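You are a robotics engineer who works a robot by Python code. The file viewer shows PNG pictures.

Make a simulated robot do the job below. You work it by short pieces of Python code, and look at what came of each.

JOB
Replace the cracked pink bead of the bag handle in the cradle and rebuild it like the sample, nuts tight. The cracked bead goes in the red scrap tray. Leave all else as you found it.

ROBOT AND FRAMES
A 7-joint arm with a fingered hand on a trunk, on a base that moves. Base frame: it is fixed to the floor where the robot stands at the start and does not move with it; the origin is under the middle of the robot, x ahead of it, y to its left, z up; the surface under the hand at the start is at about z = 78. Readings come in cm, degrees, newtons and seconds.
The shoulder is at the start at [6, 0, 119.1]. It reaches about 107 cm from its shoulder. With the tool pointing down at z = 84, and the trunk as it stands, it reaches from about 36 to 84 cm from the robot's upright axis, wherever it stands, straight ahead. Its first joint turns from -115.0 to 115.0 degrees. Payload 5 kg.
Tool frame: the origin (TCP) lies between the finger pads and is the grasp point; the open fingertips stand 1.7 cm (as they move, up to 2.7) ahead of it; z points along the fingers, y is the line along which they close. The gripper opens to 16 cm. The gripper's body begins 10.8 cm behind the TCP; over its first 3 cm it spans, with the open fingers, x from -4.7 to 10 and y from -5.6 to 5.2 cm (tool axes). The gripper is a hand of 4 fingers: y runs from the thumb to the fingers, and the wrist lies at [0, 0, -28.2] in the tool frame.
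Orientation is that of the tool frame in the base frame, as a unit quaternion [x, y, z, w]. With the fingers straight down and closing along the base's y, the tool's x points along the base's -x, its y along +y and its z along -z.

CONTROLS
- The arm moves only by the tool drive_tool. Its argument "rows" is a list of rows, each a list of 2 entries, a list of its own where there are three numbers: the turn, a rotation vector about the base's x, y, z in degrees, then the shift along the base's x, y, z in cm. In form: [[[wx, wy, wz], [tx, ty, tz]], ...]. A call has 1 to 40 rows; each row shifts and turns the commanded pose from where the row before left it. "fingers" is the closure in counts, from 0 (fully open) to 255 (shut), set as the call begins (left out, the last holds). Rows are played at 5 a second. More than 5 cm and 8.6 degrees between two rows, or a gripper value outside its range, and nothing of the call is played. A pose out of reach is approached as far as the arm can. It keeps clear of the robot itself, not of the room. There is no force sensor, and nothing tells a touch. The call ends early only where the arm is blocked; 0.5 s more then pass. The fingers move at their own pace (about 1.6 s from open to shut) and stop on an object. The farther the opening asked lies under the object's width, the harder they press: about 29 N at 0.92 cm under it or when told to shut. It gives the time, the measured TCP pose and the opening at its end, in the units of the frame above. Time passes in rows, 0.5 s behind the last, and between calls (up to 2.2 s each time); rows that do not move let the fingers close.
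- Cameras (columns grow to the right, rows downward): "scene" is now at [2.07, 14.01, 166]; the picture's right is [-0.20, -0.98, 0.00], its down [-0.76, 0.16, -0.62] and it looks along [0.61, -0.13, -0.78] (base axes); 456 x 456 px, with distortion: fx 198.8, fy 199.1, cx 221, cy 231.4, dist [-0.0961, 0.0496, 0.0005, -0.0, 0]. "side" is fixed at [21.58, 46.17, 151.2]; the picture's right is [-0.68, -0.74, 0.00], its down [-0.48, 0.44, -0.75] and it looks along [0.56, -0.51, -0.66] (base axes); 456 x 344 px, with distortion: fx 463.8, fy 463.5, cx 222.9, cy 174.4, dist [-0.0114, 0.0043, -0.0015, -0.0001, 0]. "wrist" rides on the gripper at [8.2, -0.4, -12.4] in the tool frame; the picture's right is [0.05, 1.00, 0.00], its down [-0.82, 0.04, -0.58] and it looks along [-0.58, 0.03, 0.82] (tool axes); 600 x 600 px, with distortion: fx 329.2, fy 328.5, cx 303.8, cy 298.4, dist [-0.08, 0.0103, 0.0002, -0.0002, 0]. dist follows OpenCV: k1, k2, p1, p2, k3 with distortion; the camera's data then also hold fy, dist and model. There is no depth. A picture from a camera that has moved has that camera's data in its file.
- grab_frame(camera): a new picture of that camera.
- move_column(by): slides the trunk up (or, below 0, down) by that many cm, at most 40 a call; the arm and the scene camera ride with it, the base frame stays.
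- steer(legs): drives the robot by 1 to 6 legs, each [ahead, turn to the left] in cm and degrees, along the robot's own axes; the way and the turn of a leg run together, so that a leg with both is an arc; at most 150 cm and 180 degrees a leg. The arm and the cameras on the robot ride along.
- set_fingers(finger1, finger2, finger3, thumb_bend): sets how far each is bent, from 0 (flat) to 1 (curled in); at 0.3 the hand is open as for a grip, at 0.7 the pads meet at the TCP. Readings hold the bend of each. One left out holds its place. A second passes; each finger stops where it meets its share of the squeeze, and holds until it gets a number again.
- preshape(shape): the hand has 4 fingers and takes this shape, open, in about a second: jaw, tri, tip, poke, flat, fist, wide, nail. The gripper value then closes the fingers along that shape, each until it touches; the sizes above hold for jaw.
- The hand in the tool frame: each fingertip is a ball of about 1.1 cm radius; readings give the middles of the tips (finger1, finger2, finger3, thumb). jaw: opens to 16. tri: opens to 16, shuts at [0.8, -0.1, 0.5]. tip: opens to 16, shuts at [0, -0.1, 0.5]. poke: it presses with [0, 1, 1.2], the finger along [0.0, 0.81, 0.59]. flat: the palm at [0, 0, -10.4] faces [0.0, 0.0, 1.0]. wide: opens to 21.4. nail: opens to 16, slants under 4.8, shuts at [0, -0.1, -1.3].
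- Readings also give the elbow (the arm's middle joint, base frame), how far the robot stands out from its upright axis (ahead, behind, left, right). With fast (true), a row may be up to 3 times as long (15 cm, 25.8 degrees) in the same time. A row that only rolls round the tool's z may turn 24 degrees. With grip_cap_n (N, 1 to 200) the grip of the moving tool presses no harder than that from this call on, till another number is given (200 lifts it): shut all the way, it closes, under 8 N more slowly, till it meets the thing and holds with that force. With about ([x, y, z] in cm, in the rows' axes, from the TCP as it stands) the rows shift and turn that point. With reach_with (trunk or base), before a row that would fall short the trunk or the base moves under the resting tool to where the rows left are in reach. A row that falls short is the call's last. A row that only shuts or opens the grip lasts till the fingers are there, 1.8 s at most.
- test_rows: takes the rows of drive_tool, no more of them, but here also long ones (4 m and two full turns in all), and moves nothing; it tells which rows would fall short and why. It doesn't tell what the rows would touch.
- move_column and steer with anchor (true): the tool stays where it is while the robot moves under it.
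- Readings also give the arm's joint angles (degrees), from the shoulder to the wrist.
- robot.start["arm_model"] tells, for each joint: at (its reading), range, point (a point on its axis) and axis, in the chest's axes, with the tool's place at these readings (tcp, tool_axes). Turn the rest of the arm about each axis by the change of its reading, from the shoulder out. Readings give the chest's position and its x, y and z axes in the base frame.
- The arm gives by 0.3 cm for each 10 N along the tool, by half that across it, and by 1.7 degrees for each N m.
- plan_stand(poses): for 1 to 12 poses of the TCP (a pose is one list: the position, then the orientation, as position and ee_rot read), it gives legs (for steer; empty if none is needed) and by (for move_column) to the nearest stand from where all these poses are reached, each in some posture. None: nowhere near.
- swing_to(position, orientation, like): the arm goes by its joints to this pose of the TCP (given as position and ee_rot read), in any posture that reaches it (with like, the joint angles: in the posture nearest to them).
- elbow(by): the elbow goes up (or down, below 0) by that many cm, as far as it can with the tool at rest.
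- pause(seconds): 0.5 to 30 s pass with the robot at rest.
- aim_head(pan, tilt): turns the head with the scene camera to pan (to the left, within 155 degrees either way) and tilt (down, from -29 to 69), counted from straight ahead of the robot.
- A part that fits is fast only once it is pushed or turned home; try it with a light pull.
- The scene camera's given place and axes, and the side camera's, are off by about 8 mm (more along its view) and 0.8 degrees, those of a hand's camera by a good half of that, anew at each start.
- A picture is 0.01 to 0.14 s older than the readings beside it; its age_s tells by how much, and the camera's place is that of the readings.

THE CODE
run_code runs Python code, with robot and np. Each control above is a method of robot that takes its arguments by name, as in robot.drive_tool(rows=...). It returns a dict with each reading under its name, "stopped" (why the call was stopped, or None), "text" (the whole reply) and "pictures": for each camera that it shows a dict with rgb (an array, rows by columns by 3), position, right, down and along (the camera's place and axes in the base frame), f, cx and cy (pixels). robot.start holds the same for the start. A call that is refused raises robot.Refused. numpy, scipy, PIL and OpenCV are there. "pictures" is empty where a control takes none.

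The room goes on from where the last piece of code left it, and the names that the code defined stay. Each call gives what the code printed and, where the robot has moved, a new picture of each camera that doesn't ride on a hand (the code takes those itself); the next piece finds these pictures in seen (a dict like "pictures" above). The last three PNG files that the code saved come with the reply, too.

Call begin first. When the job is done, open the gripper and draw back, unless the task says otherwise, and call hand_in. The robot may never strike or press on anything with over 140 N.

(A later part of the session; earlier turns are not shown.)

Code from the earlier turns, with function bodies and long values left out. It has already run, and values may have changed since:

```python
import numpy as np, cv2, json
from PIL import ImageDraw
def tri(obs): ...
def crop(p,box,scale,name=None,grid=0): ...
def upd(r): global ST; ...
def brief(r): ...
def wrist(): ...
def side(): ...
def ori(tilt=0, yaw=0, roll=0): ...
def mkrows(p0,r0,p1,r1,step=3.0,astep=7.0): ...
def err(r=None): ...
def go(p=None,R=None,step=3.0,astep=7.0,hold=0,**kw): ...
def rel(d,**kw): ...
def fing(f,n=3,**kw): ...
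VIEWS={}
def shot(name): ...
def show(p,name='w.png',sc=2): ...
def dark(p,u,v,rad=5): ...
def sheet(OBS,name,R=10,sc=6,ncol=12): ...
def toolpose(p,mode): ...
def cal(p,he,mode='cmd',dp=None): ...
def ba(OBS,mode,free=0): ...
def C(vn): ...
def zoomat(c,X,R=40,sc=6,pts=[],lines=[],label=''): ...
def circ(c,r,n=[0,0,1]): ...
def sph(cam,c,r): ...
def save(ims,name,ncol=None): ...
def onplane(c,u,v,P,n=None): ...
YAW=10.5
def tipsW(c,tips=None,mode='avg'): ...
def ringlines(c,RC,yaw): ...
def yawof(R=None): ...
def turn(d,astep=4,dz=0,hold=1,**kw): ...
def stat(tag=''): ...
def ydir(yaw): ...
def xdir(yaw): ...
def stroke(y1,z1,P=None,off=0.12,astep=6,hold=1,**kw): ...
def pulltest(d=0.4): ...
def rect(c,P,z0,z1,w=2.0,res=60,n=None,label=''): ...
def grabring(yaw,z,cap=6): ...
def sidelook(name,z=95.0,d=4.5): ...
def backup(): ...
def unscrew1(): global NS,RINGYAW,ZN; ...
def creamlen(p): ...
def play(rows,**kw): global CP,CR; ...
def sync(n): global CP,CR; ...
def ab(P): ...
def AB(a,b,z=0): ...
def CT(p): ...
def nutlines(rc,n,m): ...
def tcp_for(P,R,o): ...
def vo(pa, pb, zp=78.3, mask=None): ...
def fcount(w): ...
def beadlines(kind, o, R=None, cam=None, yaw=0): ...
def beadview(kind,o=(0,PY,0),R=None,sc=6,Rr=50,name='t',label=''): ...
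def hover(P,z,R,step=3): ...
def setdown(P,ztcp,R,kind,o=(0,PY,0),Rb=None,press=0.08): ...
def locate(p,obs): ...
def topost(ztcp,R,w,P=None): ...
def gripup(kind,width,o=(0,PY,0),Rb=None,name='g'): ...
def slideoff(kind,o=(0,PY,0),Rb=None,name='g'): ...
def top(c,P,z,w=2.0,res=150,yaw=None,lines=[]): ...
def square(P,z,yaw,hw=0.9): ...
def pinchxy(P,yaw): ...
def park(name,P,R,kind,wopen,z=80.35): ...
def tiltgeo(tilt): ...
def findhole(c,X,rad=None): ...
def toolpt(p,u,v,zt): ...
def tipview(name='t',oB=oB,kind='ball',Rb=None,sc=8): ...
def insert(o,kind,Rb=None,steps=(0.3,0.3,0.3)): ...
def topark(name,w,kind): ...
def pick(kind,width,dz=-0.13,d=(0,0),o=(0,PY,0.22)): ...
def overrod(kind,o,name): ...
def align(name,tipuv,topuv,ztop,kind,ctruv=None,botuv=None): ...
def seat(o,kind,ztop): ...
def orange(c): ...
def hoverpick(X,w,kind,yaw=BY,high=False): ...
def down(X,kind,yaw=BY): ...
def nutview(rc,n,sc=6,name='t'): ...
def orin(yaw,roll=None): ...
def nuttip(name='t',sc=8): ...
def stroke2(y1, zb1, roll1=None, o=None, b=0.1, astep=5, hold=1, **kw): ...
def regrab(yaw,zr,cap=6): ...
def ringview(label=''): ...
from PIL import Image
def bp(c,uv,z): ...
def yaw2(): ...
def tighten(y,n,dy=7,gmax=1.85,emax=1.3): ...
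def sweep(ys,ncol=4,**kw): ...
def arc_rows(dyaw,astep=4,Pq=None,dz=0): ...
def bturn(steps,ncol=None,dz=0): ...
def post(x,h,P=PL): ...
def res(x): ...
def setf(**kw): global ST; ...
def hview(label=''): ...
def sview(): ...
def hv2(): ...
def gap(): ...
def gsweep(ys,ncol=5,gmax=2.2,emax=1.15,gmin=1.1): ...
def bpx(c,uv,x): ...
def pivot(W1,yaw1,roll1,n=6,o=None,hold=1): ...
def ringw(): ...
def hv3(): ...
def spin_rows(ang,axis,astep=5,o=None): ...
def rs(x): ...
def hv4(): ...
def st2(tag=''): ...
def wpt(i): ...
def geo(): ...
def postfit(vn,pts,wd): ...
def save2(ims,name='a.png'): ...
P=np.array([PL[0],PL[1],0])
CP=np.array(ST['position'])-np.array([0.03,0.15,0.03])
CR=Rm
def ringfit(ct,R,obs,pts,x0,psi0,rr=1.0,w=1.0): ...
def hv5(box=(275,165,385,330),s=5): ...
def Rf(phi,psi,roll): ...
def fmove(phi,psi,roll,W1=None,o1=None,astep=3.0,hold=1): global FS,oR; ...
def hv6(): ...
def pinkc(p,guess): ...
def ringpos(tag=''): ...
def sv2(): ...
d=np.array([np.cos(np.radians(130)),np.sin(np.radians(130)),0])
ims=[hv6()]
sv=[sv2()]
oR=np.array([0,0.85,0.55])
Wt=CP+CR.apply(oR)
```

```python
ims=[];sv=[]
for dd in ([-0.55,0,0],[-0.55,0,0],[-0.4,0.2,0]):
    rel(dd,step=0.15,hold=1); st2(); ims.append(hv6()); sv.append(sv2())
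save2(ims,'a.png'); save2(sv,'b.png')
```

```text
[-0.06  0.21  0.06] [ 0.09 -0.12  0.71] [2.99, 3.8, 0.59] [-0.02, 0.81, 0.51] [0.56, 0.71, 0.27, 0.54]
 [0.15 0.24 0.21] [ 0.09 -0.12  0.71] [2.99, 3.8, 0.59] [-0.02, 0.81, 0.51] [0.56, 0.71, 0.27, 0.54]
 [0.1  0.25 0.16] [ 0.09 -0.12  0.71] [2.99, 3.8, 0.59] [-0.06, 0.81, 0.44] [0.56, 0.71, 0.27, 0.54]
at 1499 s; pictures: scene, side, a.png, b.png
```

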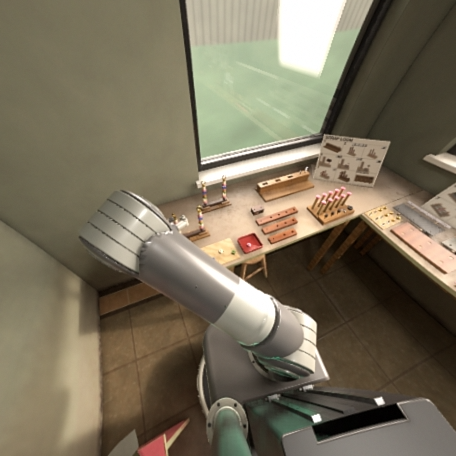

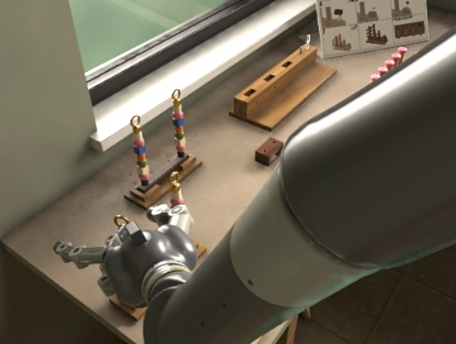

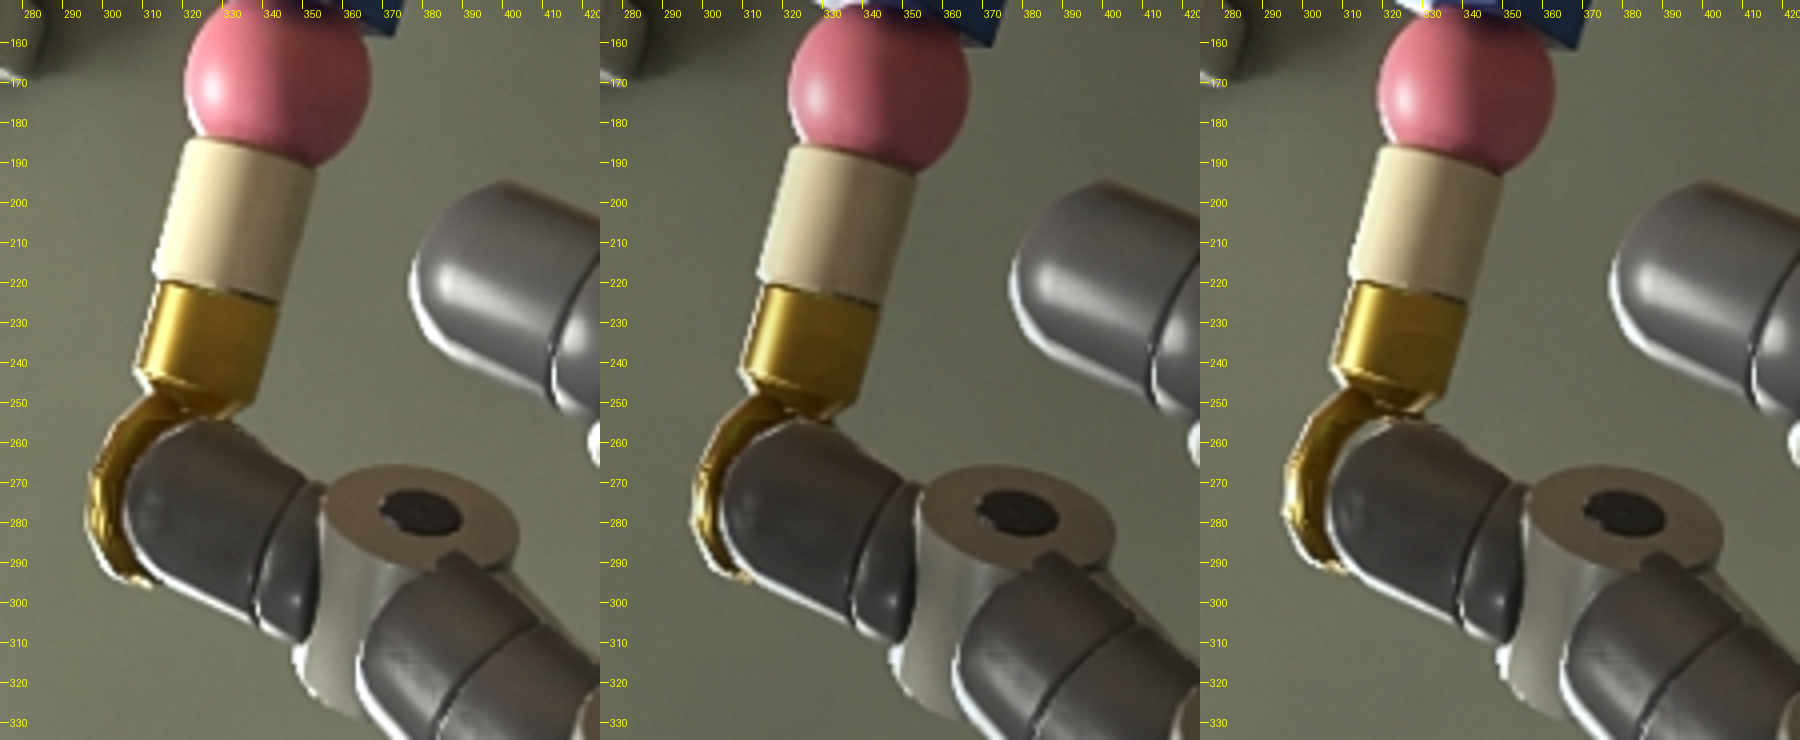

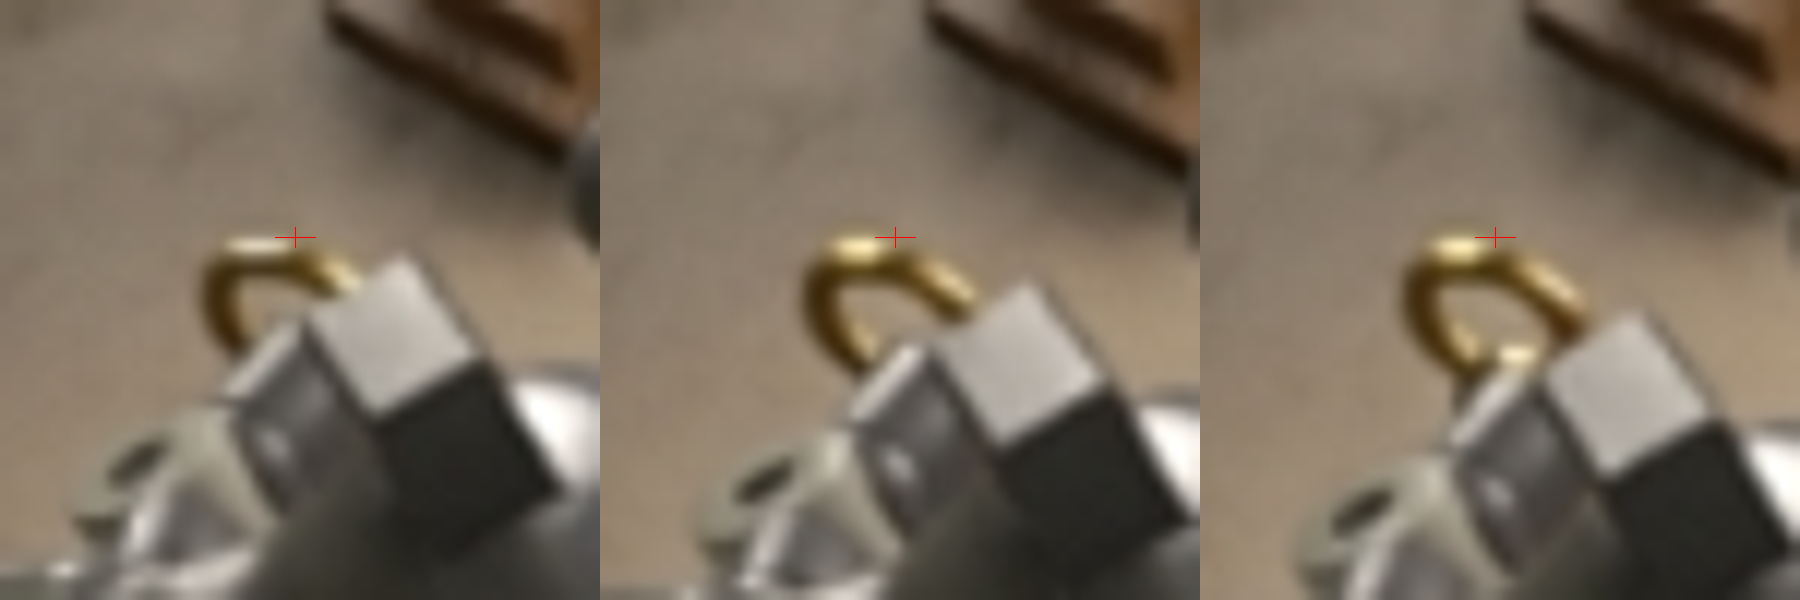

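```python
rel([-0.8,0.4,0],step=0.3,hold=1); a=sv2(); st2()
rel([-3,0.5,0.5],step=1.0); b=sv2()
rel([-1,0,6.5],step=2.0,hold=0)
go(P-7*xdir(YAW)+[0,0,107],ori(30,YAW),hold=1); stat()
ST=robot.preshape(shape='tip'); fing(fcount(3.6),8,grip_cap_n=15)
c=sidelook('w2',95.0,5.4); print(ST['joint angles'],ST['elbow'],err())
save2([a,b,sv2()],'b.png')
Image.fromarray(VIEWS['w2']['rgb']).rotate(180).resize((1200,1200),Image.BICUBIC).save('a.png')
```

```text
[0.18 0.28 0.13] [ 0.1  -0.06  0.71] [2.99, 3.8, 0.59] [-0.06, 0.81, 0.44] [0.56, 0.71, 0.27, 0.54]
 yaw 10.5 cp [ 61.36  23.4  107.  ] e [0.16 0.38 0.15] [ 0.64 -0.11  0.48] w 7.31 tips [-0.01, 0.84, 0.46] [-0.03, -4.42, 0.47] q7 -54.9
[-76.9, 53.0, -52.4, 129.9, 4.2, -41.9, -27.1] [16.49, 30.91, 140.6] (array([0.07, 0.31, 0.32]), array([ 0.29, -0.17,  0.9 ]))
at 1512 s; pictures: scene, side, b.png, a.png
```

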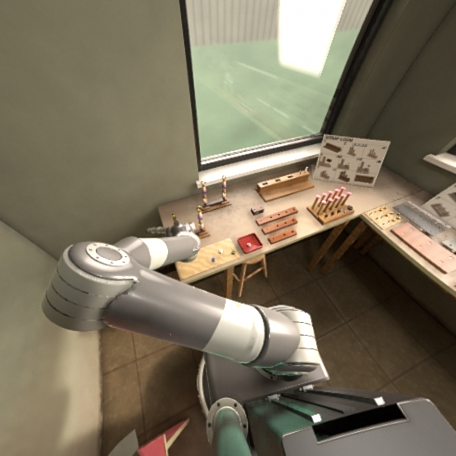

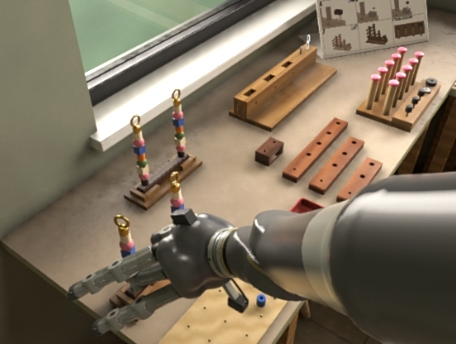

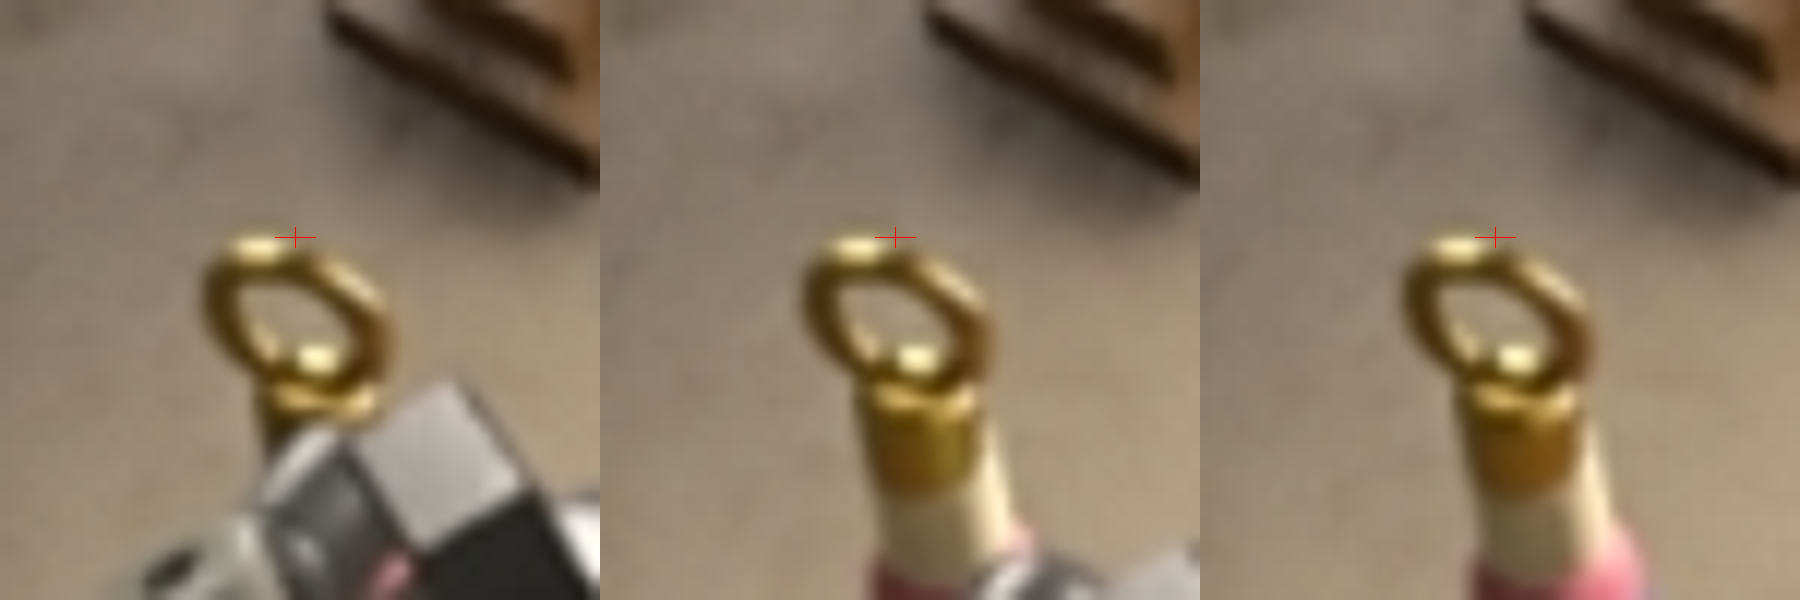

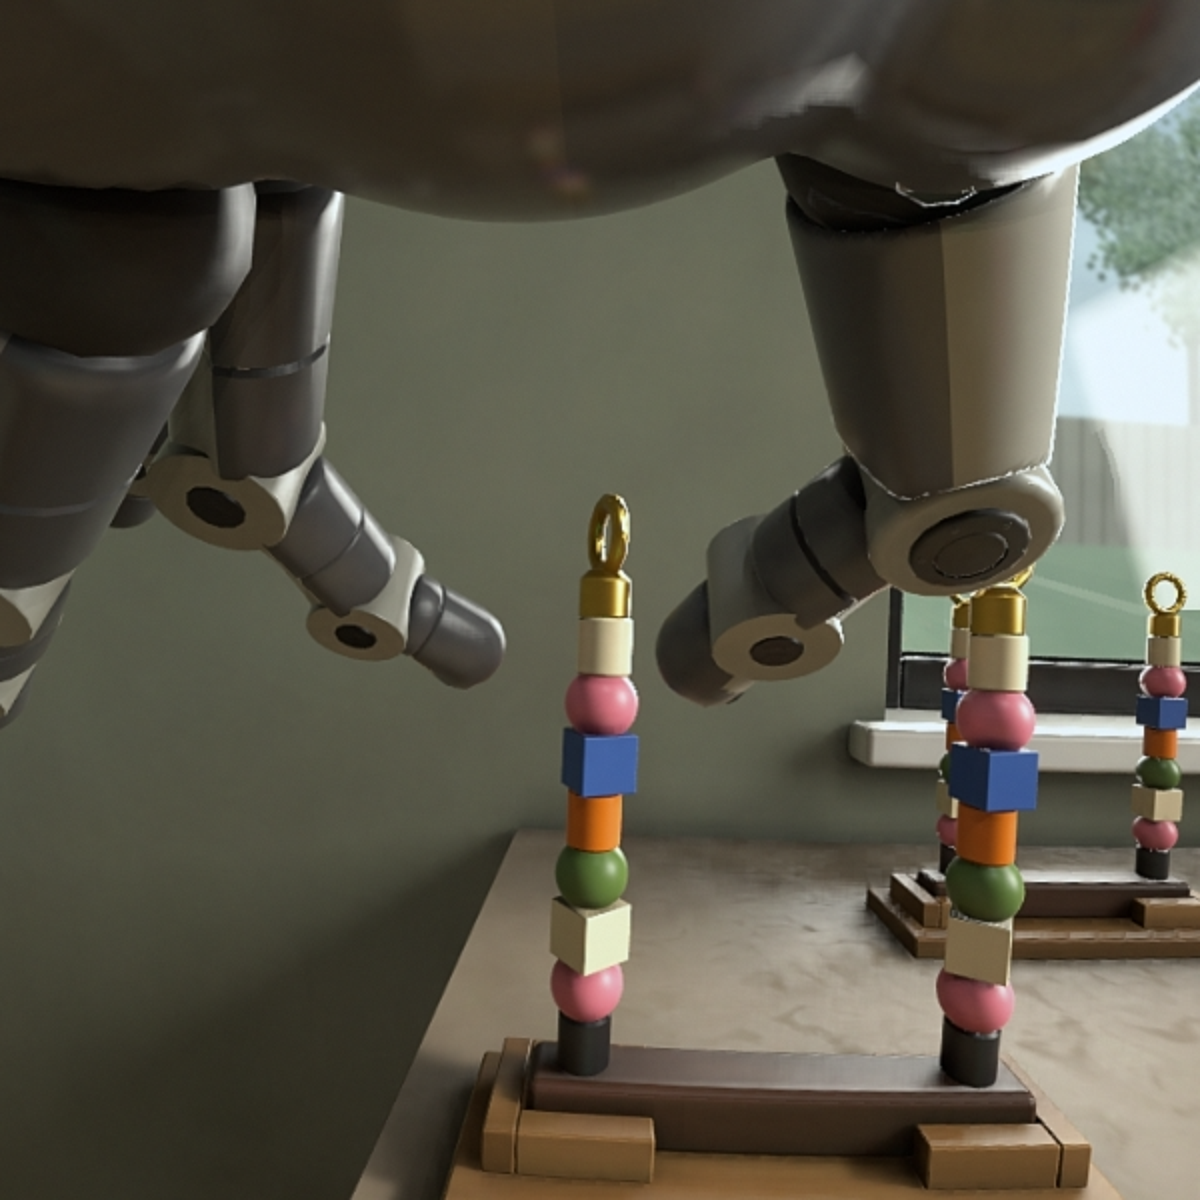

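```python
print(robot.start['position'],robot.start['ee_rot'],robot.start['joint angles'])
rel([-5,0,4],step=1.5); rel([-2,0,10],step=2.5)
tgt=np.array([52,8,112.]); rows=mkrows(CP,CR,tgt,ori(25,0),3,6); print(robot.test_rows(rows=rows)['text'])
go(tgt,ori(25,0),step=3,astep=6,hold=1); print(ST['elbow'],ST['joint angles'],err())
ST=robot.preshape(shape='jaw'); fing(0,4,grip_cap_n=200); print(ST['gripper_width'],ST['shape'])
shot('f1'); Image.fromarray(VIEWS['f1']['rgb']).rotate(180).resize((1200,1200),Image.BICUBIC).save('a.png')
```

```text
[53.7, 9.42, 110.64] [0.0, 1.0, 0.0, 0.0] [-2.3, 13.8, 10.1, 107.6, -21.8, 69.1, -95.4]
every row is in reach
fingertips at the last pose, as now bent (base frame): [[48.6, 20.7, 112.4], [52.3, 11.2, 111.7], [54.2, 20.6, 114.8], [52.3, 5.2, 111.8]]
[10.27, -10.26, 156.25] [-93.1, -17.8, -71.9, 131.2, -53.4, 42.4, -52.2] (array([-0.01,  0.21,  0.27]), array([ 0.69, -0.18,  0.62]))
15.97 jaw
at 1521 s; pictures: scene, side, a.png
```

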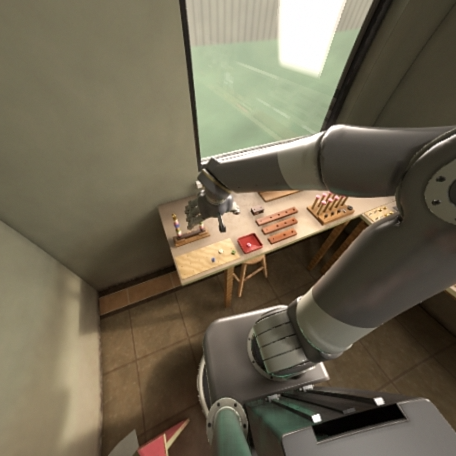

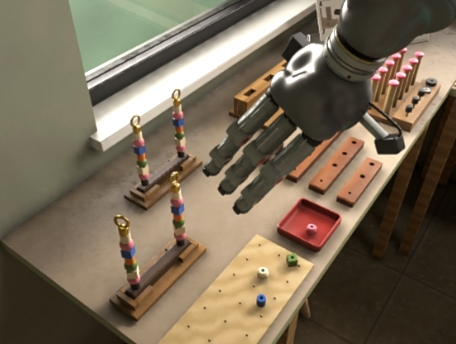

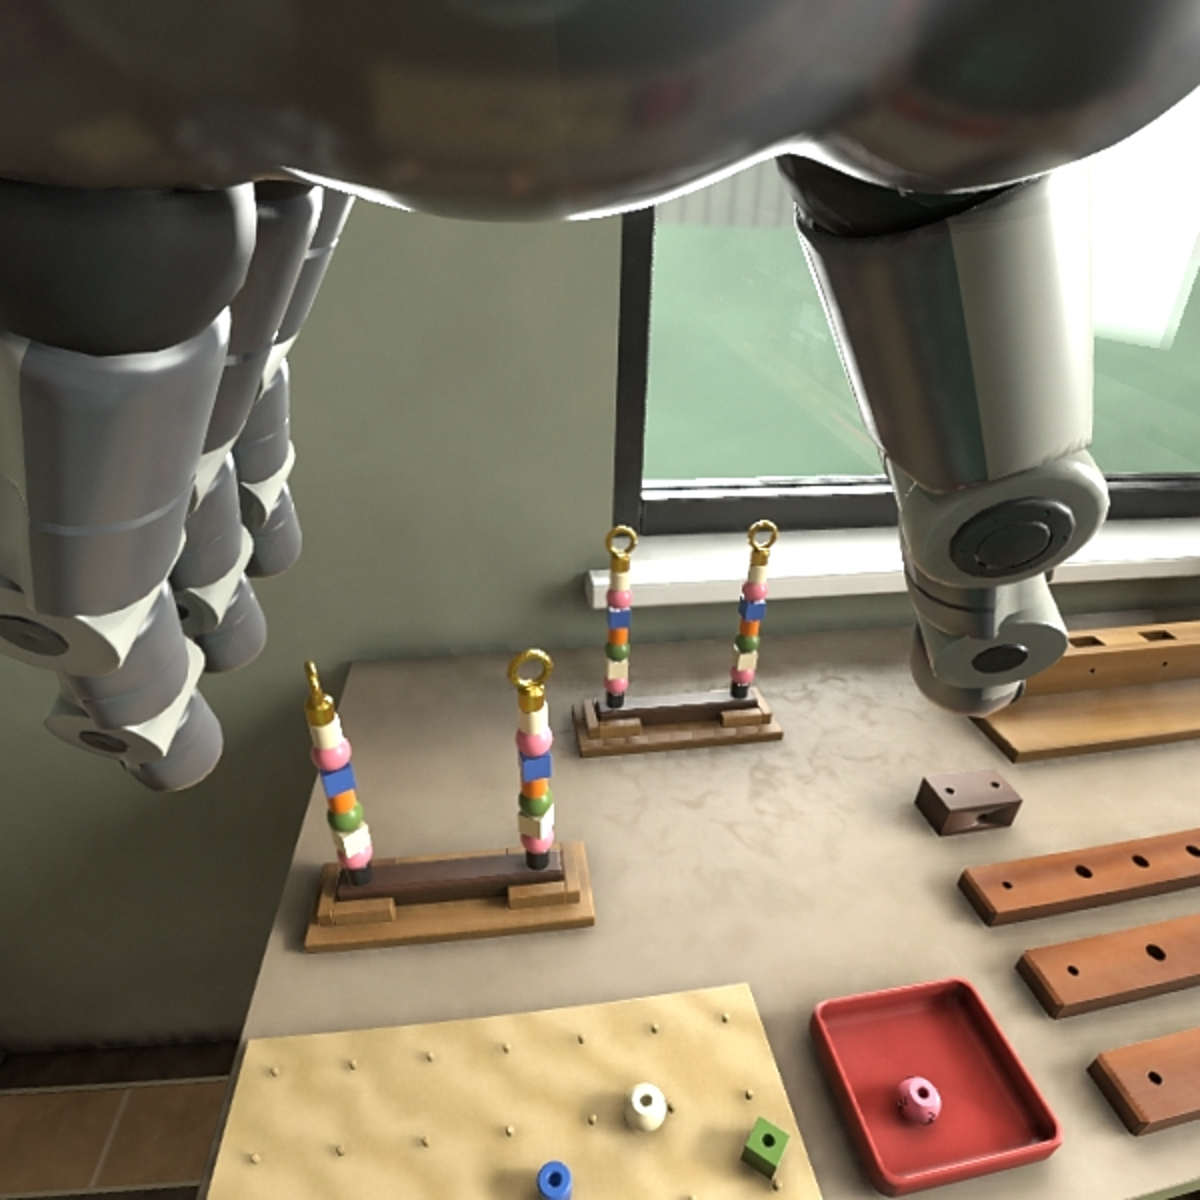

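```python
ST=robot.pause(seconds=3)
s1=robot.grab_frame(camera='side')['pictures']['side']['rgb']; s0=robot.start['pictures']['side']['rgb']
Image.fromarray(np.hstack([s0,s1])).resize((1824,688),Image.BICUBIC).save('a.png')
Image.fromarray(np.hstack([s0[80:344,90:350],s1[80:344,90:350]])).resize((1820,924),Image.BICUBIC).save('b.png')
```

```text
at 1524 s; pictures: scene, side, a.png, b.png
```

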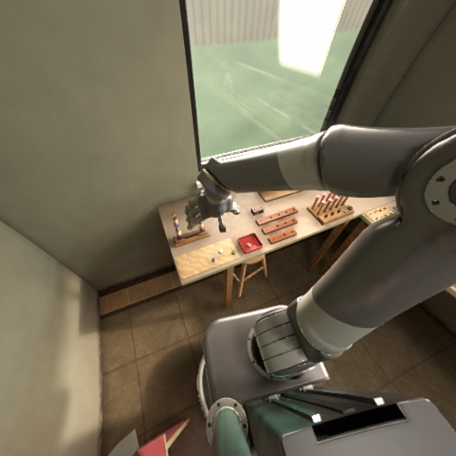

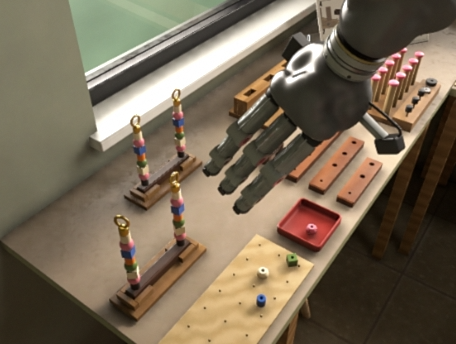

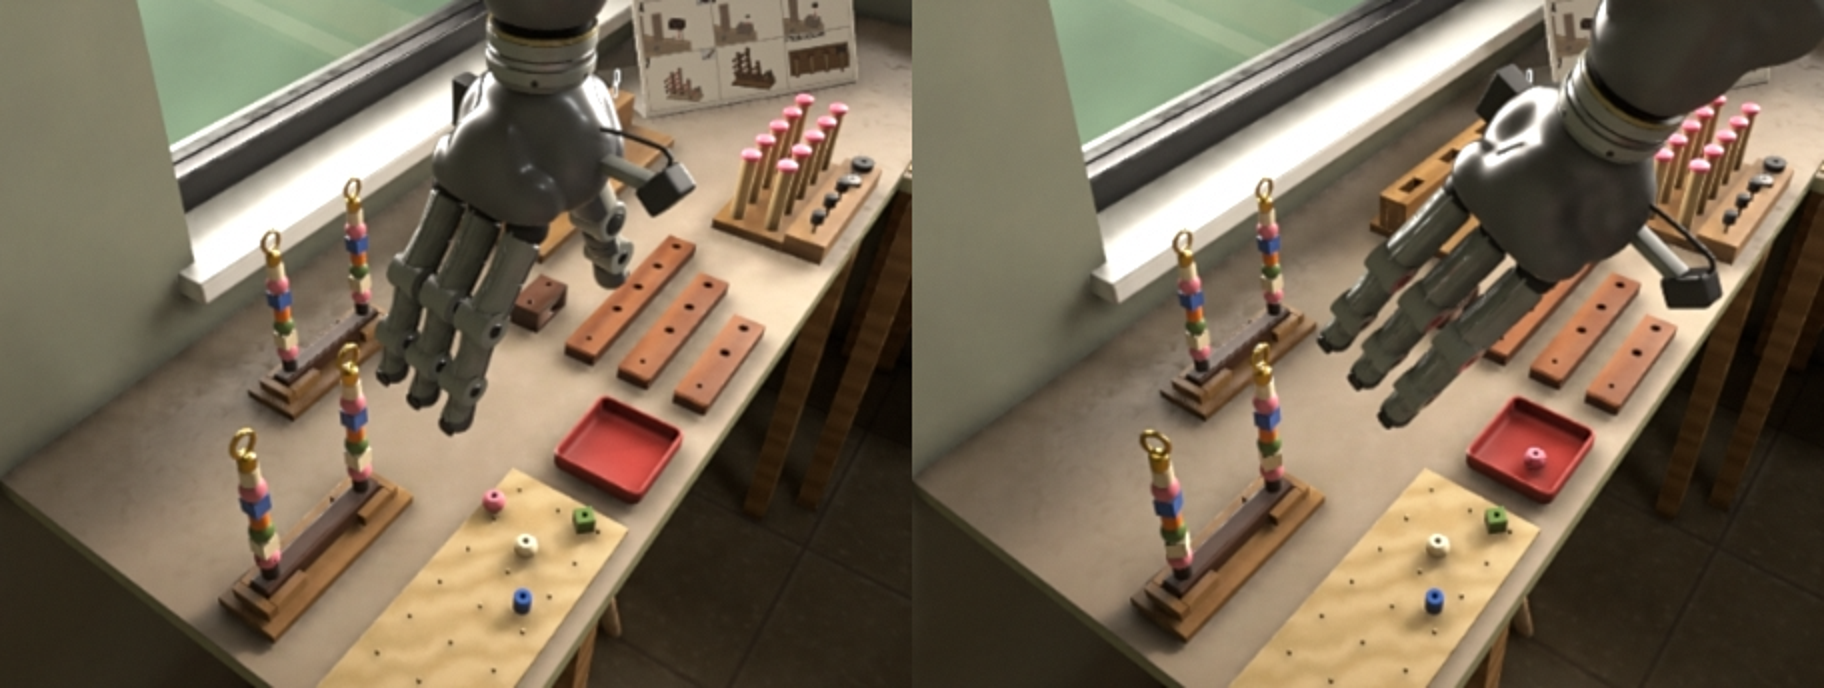

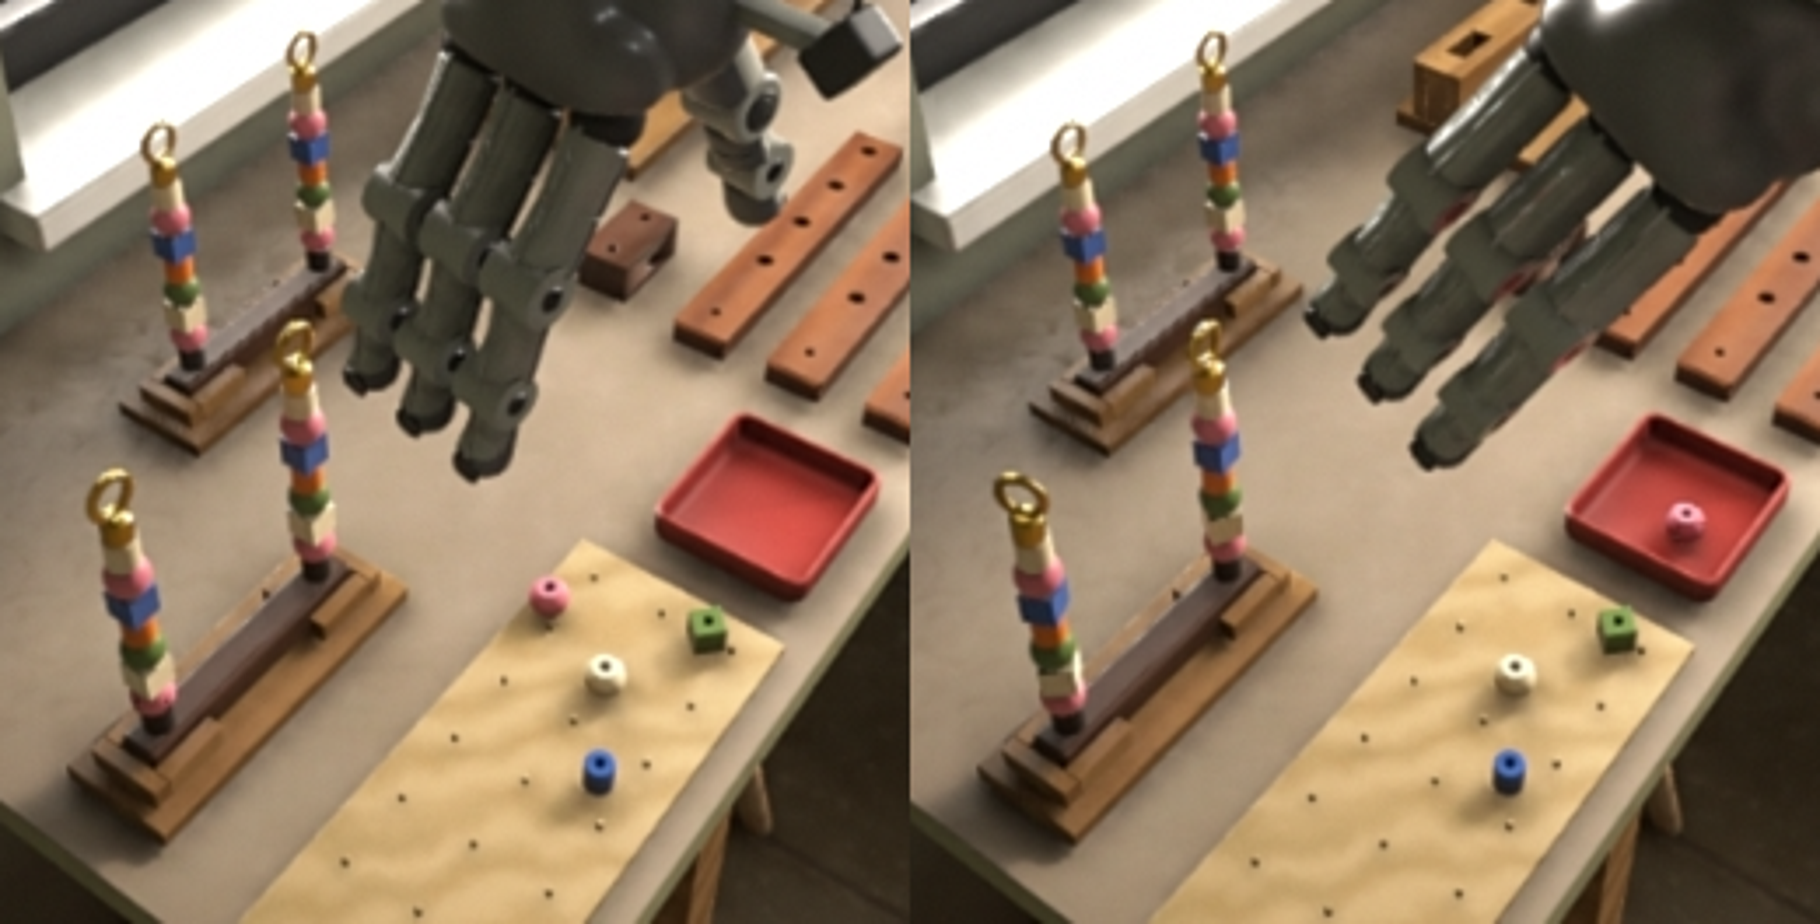

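Request:
hand_in()

```text
Handed in.
```

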